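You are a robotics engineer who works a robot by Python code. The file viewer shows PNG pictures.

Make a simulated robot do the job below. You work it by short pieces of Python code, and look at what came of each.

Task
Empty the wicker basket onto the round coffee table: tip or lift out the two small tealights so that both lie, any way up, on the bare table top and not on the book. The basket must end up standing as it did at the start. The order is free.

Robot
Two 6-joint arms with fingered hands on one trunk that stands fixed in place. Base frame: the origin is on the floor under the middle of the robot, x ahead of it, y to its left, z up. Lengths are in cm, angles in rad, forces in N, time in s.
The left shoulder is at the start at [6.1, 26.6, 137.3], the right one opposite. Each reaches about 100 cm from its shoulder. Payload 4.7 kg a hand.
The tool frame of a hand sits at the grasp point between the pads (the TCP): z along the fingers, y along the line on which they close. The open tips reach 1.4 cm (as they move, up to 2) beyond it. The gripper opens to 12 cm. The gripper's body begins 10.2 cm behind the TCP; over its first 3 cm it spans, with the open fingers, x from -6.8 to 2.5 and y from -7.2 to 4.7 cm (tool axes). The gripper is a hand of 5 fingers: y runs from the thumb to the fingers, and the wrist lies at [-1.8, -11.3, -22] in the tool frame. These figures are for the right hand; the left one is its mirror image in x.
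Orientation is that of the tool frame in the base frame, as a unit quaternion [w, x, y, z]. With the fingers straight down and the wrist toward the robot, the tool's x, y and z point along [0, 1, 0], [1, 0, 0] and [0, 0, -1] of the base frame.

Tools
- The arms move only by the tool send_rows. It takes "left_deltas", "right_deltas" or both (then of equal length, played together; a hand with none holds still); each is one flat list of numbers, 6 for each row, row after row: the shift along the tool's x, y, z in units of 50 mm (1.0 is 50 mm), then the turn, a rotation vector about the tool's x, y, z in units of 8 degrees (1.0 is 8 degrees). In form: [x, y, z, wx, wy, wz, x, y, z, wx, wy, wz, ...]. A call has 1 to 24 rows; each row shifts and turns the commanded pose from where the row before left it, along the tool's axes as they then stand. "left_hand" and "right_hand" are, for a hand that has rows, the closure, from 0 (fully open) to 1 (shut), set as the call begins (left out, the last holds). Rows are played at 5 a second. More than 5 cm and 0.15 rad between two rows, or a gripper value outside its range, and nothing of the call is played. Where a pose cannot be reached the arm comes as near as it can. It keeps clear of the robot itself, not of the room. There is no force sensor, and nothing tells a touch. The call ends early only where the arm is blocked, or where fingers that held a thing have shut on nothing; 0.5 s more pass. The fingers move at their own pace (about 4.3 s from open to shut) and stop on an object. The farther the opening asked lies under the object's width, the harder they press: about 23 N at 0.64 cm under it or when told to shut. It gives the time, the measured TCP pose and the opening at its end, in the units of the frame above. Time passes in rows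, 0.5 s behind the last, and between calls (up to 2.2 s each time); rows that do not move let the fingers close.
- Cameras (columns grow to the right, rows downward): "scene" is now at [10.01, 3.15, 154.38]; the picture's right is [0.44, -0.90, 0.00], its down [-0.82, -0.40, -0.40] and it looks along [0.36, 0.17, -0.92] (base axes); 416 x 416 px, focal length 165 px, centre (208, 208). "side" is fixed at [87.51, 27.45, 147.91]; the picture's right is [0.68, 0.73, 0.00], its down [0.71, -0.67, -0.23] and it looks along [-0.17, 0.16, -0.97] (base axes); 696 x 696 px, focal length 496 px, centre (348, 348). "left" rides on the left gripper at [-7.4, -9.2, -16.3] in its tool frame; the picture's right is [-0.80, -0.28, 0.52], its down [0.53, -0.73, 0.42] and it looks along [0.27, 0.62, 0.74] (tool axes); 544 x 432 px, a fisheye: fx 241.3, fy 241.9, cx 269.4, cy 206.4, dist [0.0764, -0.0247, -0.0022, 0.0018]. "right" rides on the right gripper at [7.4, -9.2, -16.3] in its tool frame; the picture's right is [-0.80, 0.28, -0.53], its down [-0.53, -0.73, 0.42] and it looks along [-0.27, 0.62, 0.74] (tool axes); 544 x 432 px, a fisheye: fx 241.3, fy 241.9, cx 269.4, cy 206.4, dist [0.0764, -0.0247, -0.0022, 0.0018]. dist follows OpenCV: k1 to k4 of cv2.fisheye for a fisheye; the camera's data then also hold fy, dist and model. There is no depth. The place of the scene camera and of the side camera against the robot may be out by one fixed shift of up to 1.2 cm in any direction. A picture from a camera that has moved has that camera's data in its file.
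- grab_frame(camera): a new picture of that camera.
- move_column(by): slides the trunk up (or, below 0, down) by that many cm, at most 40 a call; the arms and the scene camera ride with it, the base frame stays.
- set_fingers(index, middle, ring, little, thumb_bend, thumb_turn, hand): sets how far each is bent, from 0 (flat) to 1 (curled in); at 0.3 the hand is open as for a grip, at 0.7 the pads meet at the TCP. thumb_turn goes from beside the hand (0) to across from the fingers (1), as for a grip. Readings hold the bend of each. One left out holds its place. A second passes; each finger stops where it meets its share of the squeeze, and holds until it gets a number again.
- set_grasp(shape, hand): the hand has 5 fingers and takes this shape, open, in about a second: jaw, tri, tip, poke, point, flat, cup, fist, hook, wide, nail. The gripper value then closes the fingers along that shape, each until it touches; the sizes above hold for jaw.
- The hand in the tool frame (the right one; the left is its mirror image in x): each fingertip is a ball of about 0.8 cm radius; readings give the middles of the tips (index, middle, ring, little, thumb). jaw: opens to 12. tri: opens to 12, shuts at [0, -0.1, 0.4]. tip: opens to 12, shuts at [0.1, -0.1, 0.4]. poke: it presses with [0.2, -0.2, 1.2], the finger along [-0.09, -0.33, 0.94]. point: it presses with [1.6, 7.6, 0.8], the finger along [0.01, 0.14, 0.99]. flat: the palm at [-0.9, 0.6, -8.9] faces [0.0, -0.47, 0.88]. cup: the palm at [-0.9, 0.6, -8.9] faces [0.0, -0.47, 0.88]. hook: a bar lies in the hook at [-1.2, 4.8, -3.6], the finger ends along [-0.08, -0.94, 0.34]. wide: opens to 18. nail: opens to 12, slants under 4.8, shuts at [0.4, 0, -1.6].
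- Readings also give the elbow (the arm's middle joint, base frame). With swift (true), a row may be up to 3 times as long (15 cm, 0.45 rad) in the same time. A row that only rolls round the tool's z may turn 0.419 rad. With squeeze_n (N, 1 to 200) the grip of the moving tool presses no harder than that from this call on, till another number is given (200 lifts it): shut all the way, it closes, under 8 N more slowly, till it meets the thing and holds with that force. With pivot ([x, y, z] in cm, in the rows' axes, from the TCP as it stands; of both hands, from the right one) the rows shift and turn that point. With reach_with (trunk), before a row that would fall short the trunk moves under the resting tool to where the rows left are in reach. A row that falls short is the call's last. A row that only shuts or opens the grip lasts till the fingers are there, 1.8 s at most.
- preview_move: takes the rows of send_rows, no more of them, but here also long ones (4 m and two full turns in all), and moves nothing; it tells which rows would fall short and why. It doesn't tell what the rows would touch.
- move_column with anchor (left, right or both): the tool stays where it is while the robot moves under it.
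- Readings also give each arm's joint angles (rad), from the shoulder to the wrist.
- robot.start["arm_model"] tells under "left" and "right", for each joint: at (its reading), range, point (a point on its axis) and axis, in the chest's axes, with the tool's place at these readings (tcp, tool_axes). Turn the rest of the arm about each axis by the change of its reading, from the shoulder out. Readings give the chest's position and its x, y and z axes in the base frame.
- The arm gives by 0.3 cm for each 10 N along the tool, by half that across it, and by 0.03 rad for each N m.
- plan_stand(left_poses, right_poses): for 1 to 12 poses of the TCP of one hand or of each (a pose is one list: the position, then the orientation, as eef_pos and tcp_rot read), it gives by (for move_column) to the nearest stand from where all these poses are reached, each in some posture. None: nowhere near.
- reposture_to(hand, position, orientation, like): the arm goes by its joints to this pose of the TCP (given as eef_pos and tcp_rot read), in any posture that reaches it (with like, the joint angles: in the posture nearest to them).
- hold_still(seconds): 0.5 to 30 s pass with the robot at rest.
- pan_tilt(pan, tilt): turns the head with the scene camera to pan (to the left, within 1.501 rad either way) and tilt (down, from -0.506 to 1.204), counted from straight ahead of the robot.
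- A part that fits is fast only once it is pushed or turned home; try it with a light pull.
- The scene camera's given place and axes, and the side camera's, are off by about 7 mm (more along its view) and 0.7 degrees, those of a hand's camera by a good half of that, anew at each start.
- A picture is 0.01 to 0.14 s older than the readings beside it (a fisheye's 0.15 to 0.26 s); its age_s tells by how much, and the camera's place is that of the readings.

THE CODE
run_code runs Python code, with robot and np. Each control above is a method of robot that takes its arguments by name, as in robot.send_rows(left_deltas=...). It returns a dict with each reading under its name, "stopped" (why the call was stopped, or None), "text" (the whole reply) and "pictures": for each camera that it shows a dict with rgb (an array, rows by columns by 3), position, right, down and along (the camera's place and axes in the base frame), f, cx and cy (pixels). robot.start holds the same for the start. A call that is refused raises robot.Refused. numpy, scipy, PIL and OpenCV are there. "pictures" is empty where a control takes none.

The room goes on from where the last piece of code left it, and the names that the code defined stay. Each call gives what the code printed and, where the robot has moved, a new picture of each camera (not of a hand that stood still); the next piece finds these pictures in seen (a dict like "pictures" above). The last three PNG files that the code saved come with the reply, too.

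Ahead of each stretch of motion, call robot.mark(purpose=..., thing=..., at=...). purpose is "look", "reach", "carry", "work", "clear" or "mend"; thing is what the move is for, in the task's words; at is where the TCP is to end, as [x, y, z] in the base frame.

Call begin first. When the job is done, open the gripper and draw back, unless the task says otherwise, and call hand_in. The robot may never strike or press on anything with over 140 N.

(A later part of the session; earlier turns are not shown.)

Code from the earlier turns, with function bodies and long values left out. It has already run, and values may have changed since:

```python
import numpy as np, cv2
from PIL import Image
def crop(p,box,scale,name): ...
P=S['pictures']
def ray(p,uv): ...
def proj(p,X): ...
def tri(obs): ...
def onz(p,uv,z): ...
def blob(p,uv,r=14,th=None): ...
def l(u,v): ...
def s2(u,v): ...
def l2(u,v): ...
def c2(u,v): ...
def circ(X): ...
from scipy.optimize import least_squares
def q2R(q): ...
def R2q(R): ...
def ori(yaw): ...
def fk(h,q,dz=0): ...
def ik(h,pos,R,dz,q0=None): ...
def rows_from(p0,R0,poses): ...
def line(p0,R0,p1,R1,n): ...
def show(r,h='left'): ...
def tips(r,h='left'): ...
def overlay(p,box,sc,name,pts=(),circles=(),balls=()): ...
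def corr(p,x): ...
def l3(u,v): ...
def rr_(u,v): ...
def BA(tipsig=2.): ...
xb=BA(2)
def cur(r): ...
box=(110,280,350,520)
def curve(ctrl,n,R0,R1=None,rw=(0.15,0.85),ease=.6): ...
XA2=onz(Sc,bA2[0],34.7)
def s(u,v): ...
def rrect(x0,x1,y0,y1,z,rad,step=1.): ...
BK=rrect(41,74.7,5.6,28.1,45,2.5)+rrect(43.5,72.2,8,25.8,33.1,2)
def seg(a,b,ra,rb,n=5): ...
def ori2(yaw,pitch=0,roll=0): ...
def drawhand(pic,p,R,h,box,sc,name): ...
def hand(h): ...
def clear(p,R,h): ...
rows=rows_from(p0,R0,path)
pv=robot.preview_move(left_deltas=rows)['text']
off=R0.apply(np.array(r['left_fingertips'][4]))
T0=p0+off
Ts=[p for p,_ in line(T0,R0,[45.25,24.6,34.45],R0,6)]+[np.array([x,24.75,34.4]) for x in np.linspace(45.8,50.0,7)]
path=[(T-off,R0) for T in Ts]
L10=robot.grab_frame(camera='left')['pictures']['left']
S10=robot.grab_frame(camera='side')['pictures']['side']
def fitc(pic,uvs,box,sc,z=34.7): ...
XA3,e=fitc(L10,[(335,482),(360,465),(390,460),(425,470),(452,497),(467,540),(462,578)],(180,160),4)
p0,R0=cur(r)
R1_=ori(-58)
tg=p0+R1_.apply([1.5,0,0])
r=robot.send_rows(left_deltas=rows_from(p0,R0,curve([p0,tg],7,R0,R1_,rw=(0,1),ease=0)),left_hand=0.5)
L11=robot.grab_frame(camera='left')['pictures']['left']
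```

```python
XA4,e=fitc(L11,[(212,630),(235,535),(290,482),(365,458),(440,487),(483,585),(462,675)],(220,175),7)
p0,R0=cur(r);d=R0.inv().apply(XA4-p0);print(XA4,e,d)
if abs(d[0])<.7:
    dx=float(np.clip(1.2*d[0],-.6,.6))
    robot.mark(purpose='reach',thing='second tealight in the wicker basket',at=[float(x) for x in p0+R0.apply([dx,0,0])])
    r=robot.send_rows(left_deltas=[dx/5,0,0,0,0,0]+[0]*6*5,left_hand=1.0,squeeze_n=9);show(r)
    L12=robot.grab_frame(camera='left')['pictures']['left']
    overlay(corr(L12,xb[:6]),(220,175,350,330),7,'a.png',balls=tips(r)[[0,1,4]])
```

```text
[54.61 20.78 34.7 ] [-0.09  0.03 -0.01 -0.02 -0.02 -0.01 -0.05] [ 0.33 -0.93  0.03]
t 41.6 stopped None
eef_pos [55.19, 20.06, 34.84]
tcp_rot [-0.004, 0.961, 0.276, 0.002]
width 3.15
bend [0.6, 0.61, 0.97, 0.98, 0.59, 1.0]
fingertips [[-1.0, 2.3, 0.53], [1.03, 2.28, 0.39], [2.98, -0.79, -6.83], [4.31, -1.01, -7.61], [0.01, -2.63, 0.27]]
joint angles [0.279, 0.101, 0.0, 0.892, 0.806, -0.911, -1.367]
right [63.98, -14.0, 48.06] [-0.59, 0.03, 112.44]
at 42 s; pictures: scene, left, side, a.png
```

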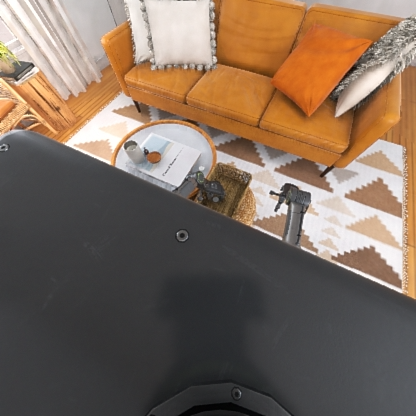

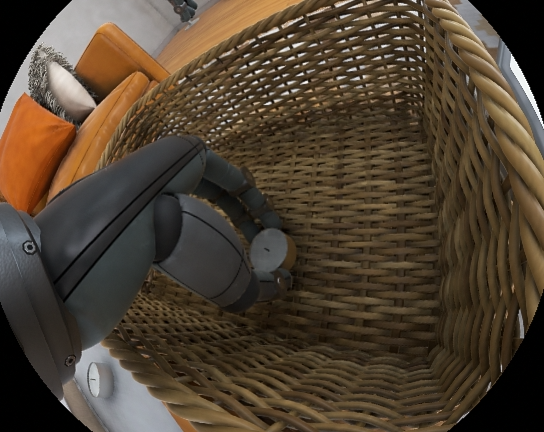

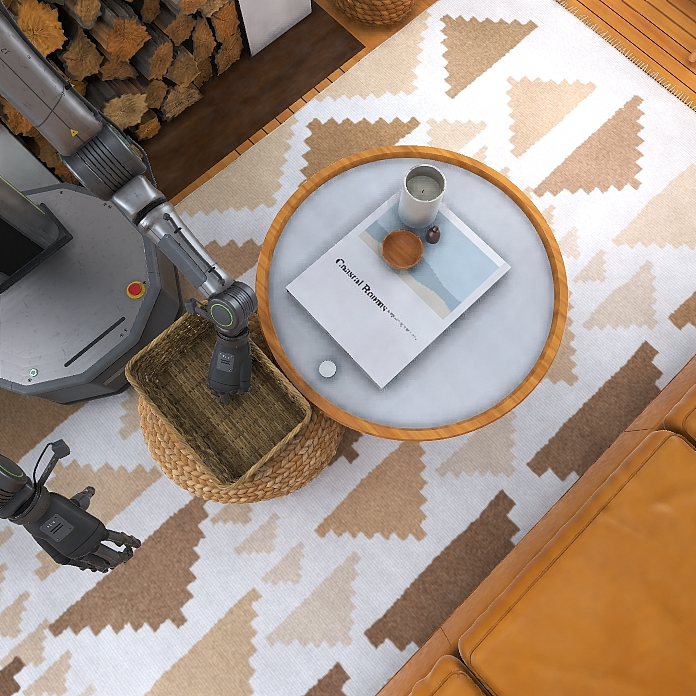

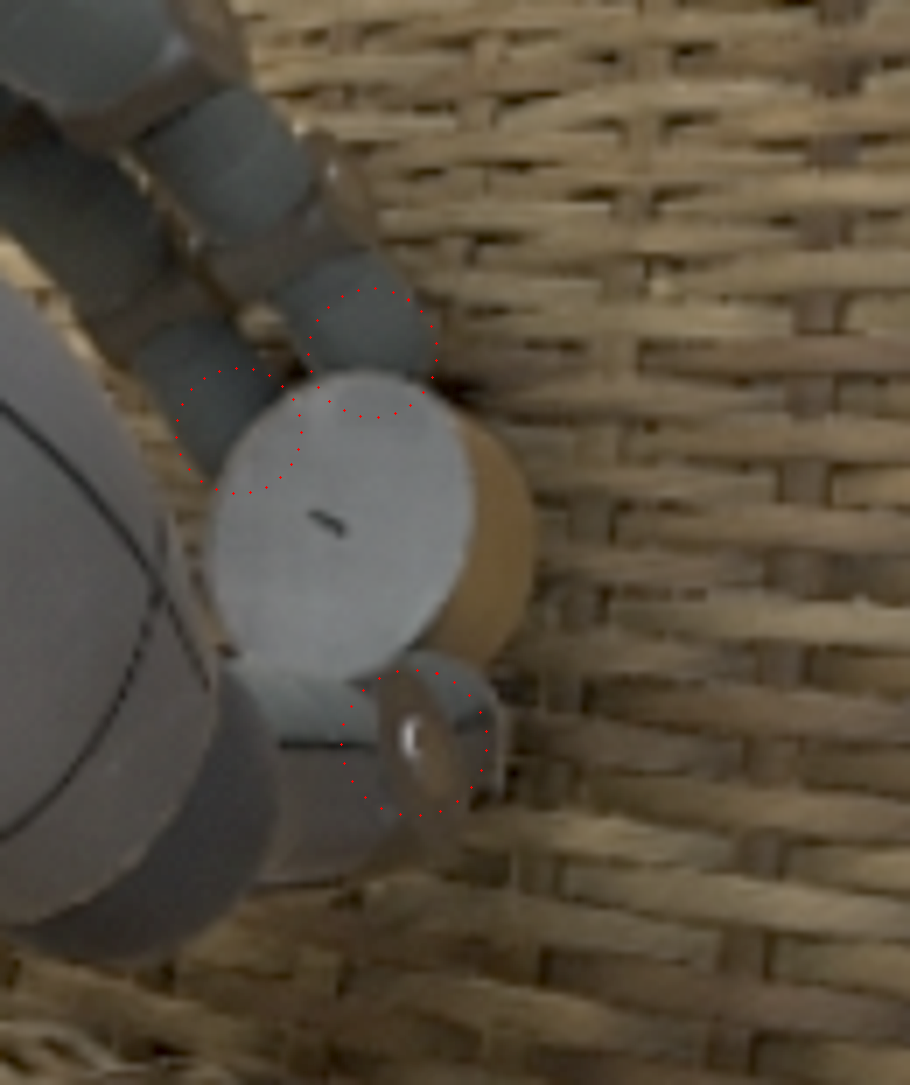

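```python
Ss=seen['side'];bB=blob(Ss,(327,369),11,th=215);print(onz(corr(Ss,xb[12:18]),(327,368.6),40.6))
p0,R0=cur(r);tg=[60.6,37.6,43.0];RP=ori(-10)
path=curve([p0,p0+[0,-.3,8],p0+[0,.5,17],[60.6,37.6,53],tg],21,R0,RP,rw=(.3,.85))+[(np.array([60.6,37.6,z]),RP) for z in (42.2,41.5,40.95)]
print([min(clear(p,R,2.6).values()) for p,R in path])
rows=rows_from(p0,R0,path);pv=robot.preview_move(left_deltas=rows)['text'];print(pv)
if 'every row' in pv:
    robot.mark(purpose='carry',thing='second tealight, to the bare table top',at=[60.6,37.6,40.7])
    r=robot.send_rows(left_deltas=rows);show(r)
    L13=robot.grab_frame(camera='left')['pictures']['left']
    p,R=cur(r);Xh=p+R.apply([0.05,0,0]);Xh[2]=39.0
    overlay(corr(L13,xb[:6]),(220,175,350,330),7,'a.png',circles=[(Xh,1.9)],balls=tips(r)[[0,1,4]])
```

```text
Traceback (most recent call last):
  File "code31", line 2, in <module>
    Ss=seen['side'];bB=blob(Ss,(327,369),11,th=215);print(onz(corr(Ss,xb[12:18]),(327,368.6),40.6))
                       ~~~~^^^^^^^^^^^^^^^^^^^^^^^^
  File "code2", line 38, in blob
    lab=np.bincount(l[r-2:r+3,r-2:r+3].ravel())[1:].argmax()+1
        ~~~~~~~~~~~~~~~~~~~~~~~~~~~~~~~~~~~~~~~~~~~~~~~~~~^^
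ValueError: attempt to get argmax of an empty sequence
at 42 s; pictures: none, as the robot has not moved
```

```python
print(onz(corr(S10,xb[12:18]),(327,368.6),40.6))
p0,R0=cur(r);tg=[60.6,37.6,43.0];RP=ori(-10)
path=curve([p0,p0+[0,-.3,8],p0+[0,.5,17],[60.6,37.6,53],tg],21,R0,RP,rw=(.3,.85))+[(np.array([60.6,37.6,z]),RP) for z in (42.2,41.5,40.95)]
cl=[min(clear(p,R,2.6).values()) for p,R in path];print(cl)
rows=rows_from(p0,R0,path);pv=robot.preview_move(left_deltas=rows)['text'];print(pv)
if 'every row' in pv and min(cl)>.8:
    robot.mark(purpose='carry',thing='second tealight, to the bare table top',at=[60.6,37.6,40.7])
    r=robot.send_rows(left_deltas=rows);show(r)
    L13=robot.grab_frame(camera='left')['pictures']['left']
    p,R=cur(r);Xh=p+R.apply([0.05,0,0]);Xh[2]=39.0
    overlay(corr(L13,xb[:6]),(220,175,350,330),7,'a.png',circles=[(Xh,1.9)],balls=tips(r)[[0,1,4]])
```

```text
[69.57 37.05 40.6 ]
[1.8, 2.4, 2.7, 2.9, 3.2, 3.5, 4.1, 5.0, 5.3, 5.2, 5.4, 5.4, 5.5, 5.3, 5.3, 5.4, 5.6, 5.8, 5.8, 5.7, 5.6, 5.5, 5.6, 5.5]
every row is in reach
left fingertips at the last pose, as now bent (base frame): [[62.7, 36.1, 40.3], [63.0, 38.2, 40.4], [60.3, 40.5, 47.7], [60.4, 42.0, 48.4], [58.0, 38.0, 40.5]]
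t 46.8 stopped None
eef_pos [60.74, 37.61, 40.91]
tcp_rot [0.0, 0.767, 0.642, -0.002]
width 3.18
bend [0.6, 0.61, 1.0, 1.0, 0.59, 1.0]
fingertips [[-1.0, 2.3, 0.53], [0.98, 2.14, 0.4], [3.05, -0.62, -7.85], [4.44, -0.58, -8.4], [0.01, -2.63, 0.27]]
joint angles [0.206, 0.288, 0.0, 1.127, 0.513, -0.733, -0.358]
right [63.98, -13.97, 48.06] [-0.75, 0.13, 112.46]
at 47 s; pictures: scene, left, side, a.png
```

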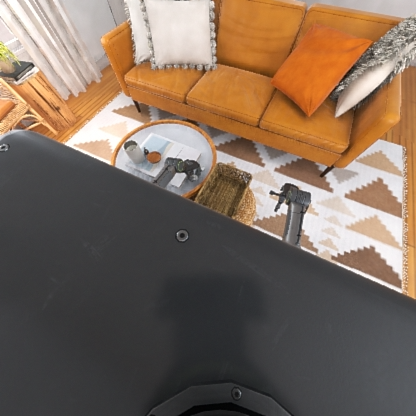

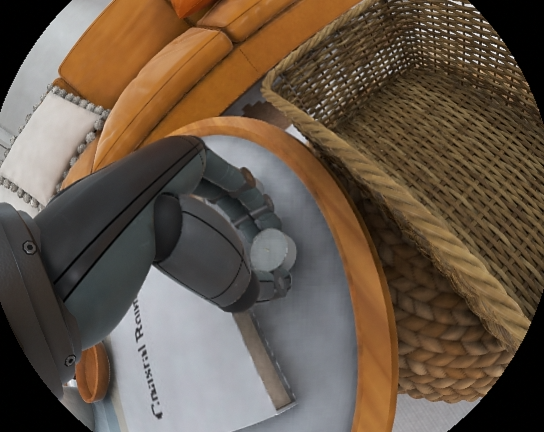

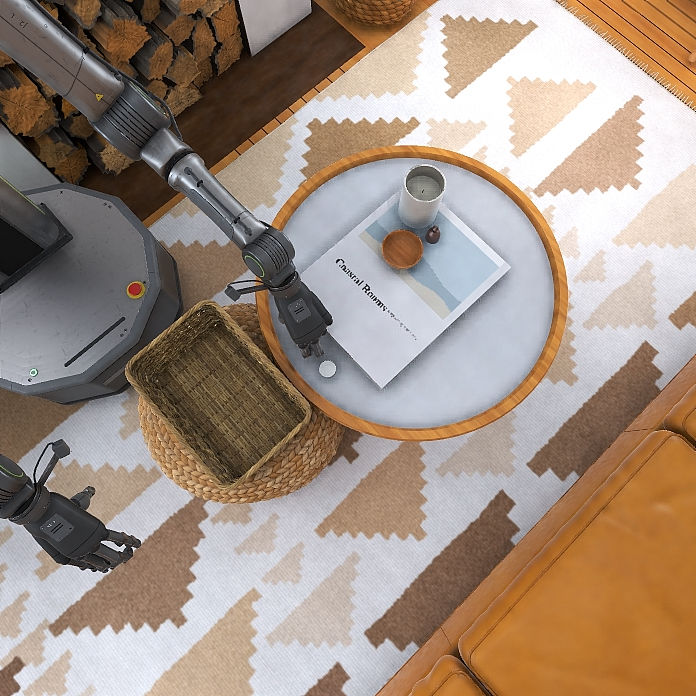

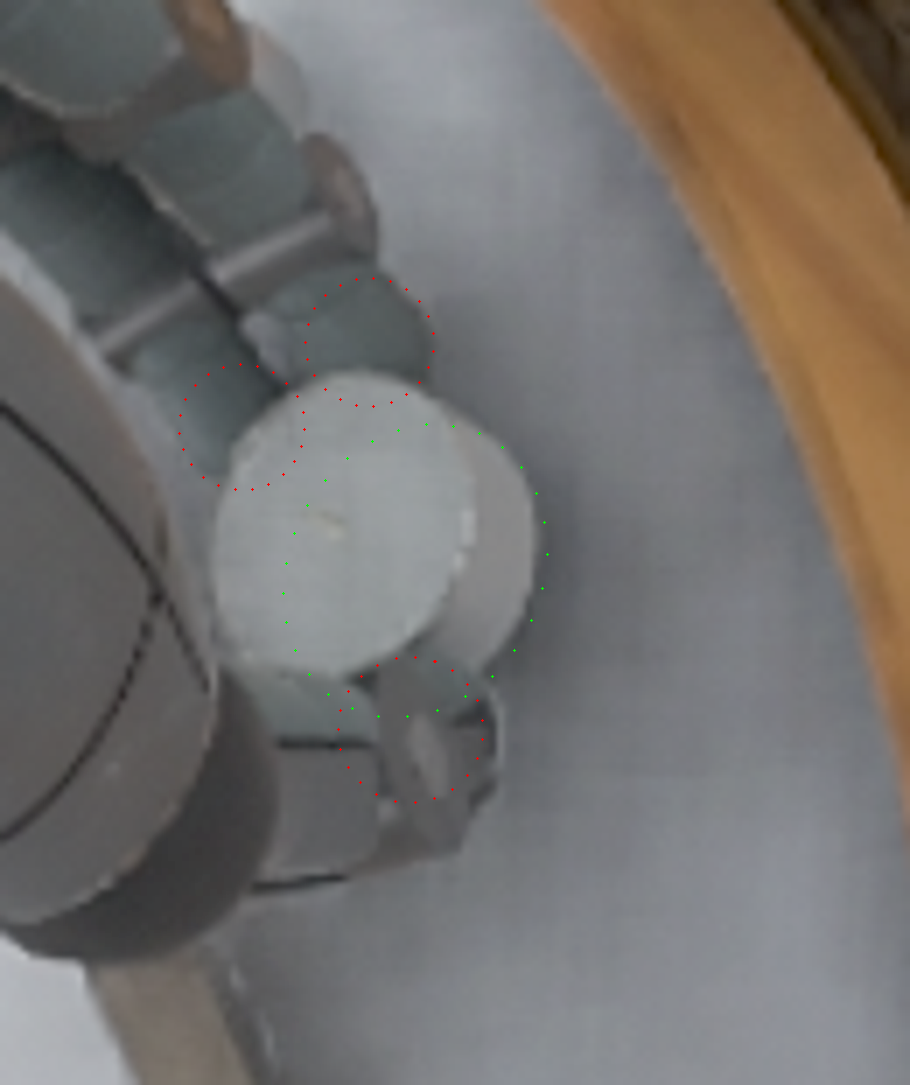

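```python
r=robot.send_rows(left_deltas=[0,0,.055,0,0,0]);print(r['left_eef_pos'])
tg=[50,42,61]
robot.mark(purpose='clear',thing='second tealight, now on the table top',at=tg)
r=robot.send_rows(left_deltas=[0]*6,left_hand=0.55);print(r['left_width'])
p0,R0=cur(r)
r=robot.send_rows(left_deltas=rows_from(p0,R0,curve([p0,p0+[0,0,14],tg],10,R0)),left_hand=0.0);show(r)
SF=robot.grab_frame(camera='side')['pictures']['side']
bx=(110,130,590,520)
Image.fromarray(np.hstack([np.array(Image.fromarray(x['rgb']).crop(bx).resize((840,682),Image.BICUBIC)) for x in (P['side'],SF)])).save('a.png')
overlay(corr(SF,xb[12:18]),(110,270,400,520),4,'b.png',pts=BK)
```

```text
[60.71, 37.54, 40.55]
5.38
t 51.6 stopped None
eef_pos [49.97, 42.05, 60.77]
tcp_rot [0.0, 0.766, 0.643, -0.001]
width 11.87
bend [0.3, 0.3, 0.95, 0.96, 0.31, 0.97]
fingertips [[-1.03, 6.84, 0.4], [1.02, 6.79, 0.52], [2.92, -0.8, -6.6], [4.26, -0.91, -7.26], [-0.02, -6.95, 0.25]]
joint angles [-0.058, 0.583, 0.0, 1.955, 0.593, -1.197, 0.024]
right [63.98, -13.98, 48.07] [-0.69, 0.18, 112.45]
at 52 s; pictures: scene, left, side, a.png, b.png
```

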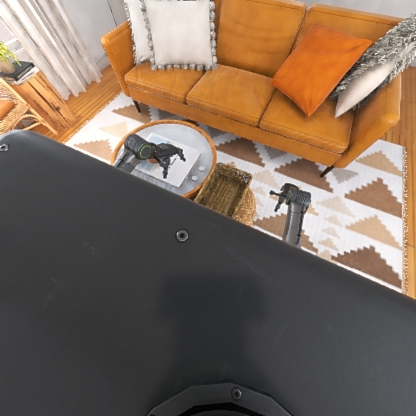

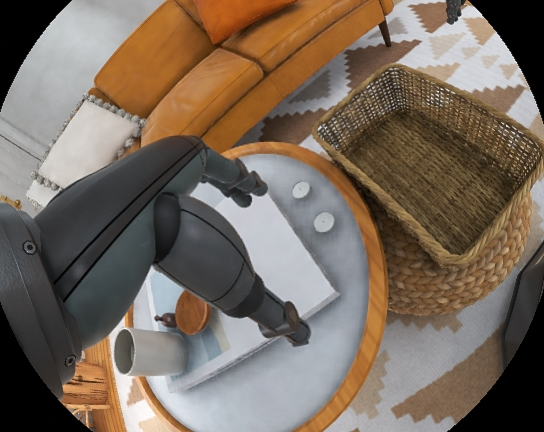

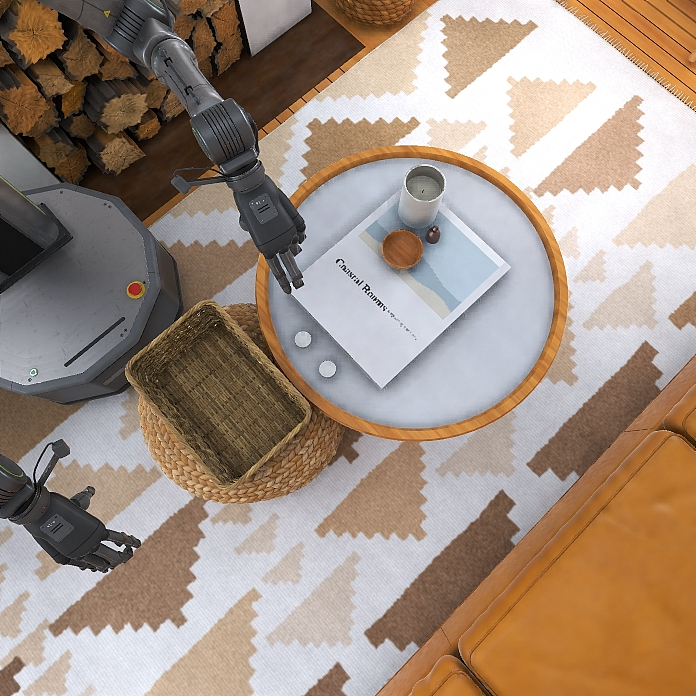

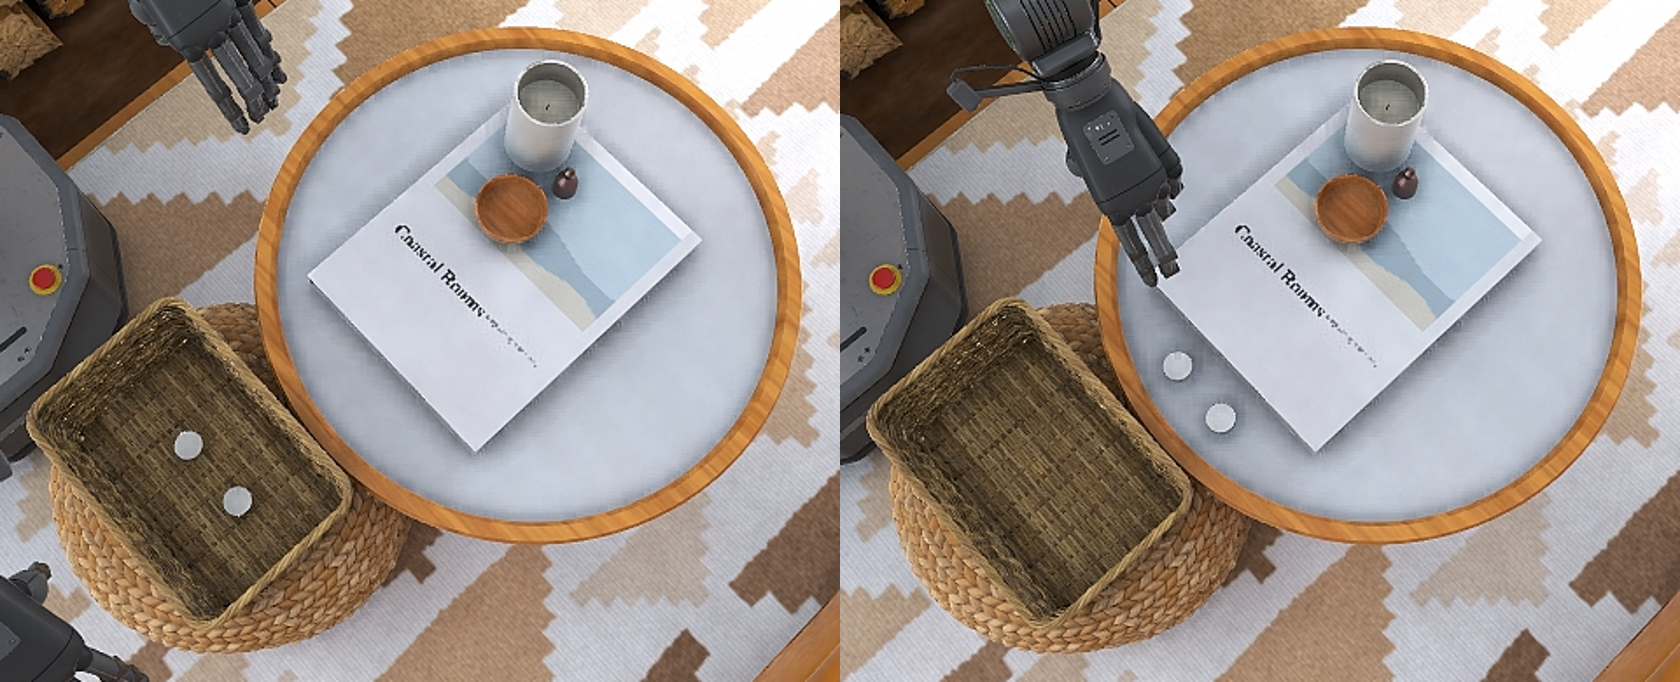

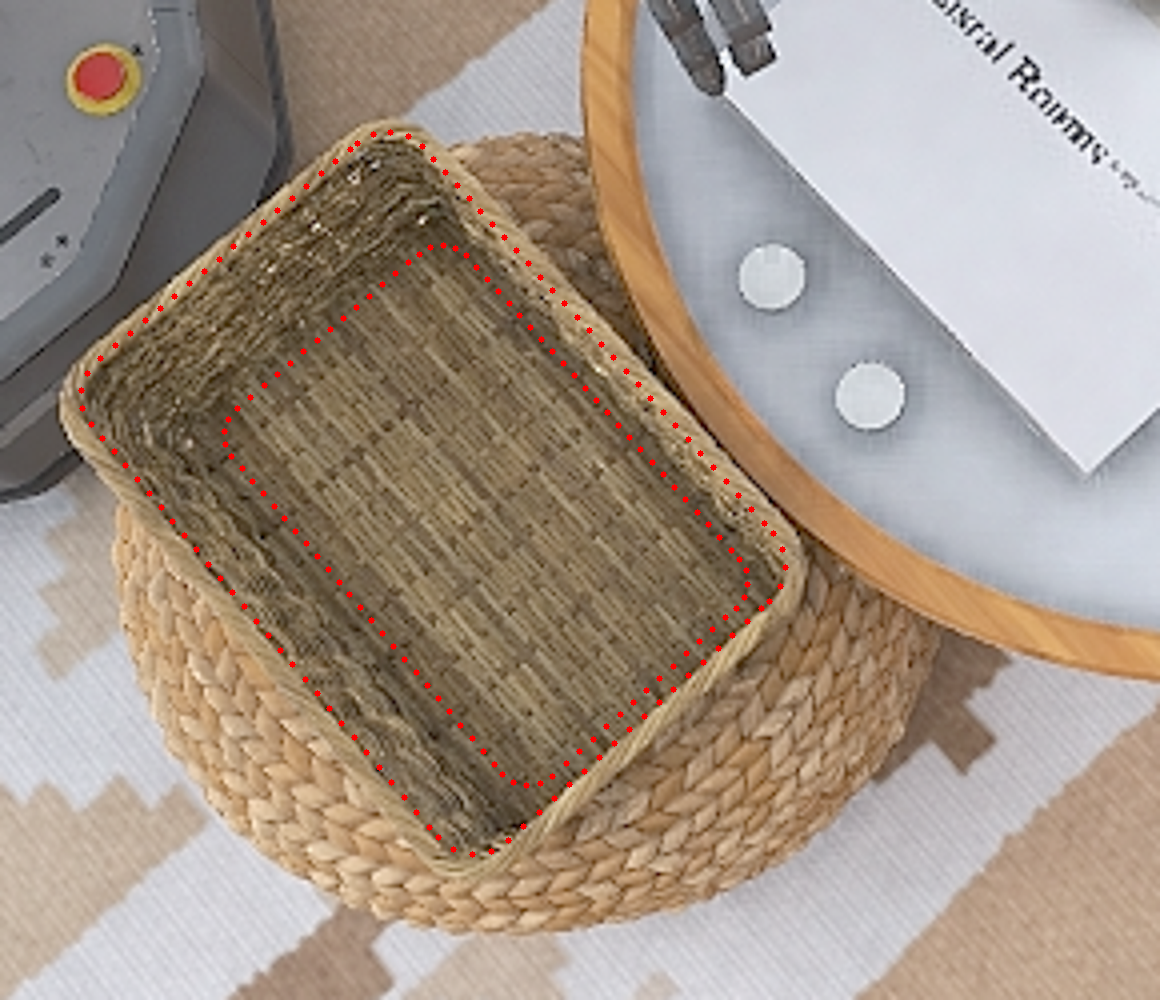

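Request:
hand_in()

```text
Handed in.
```

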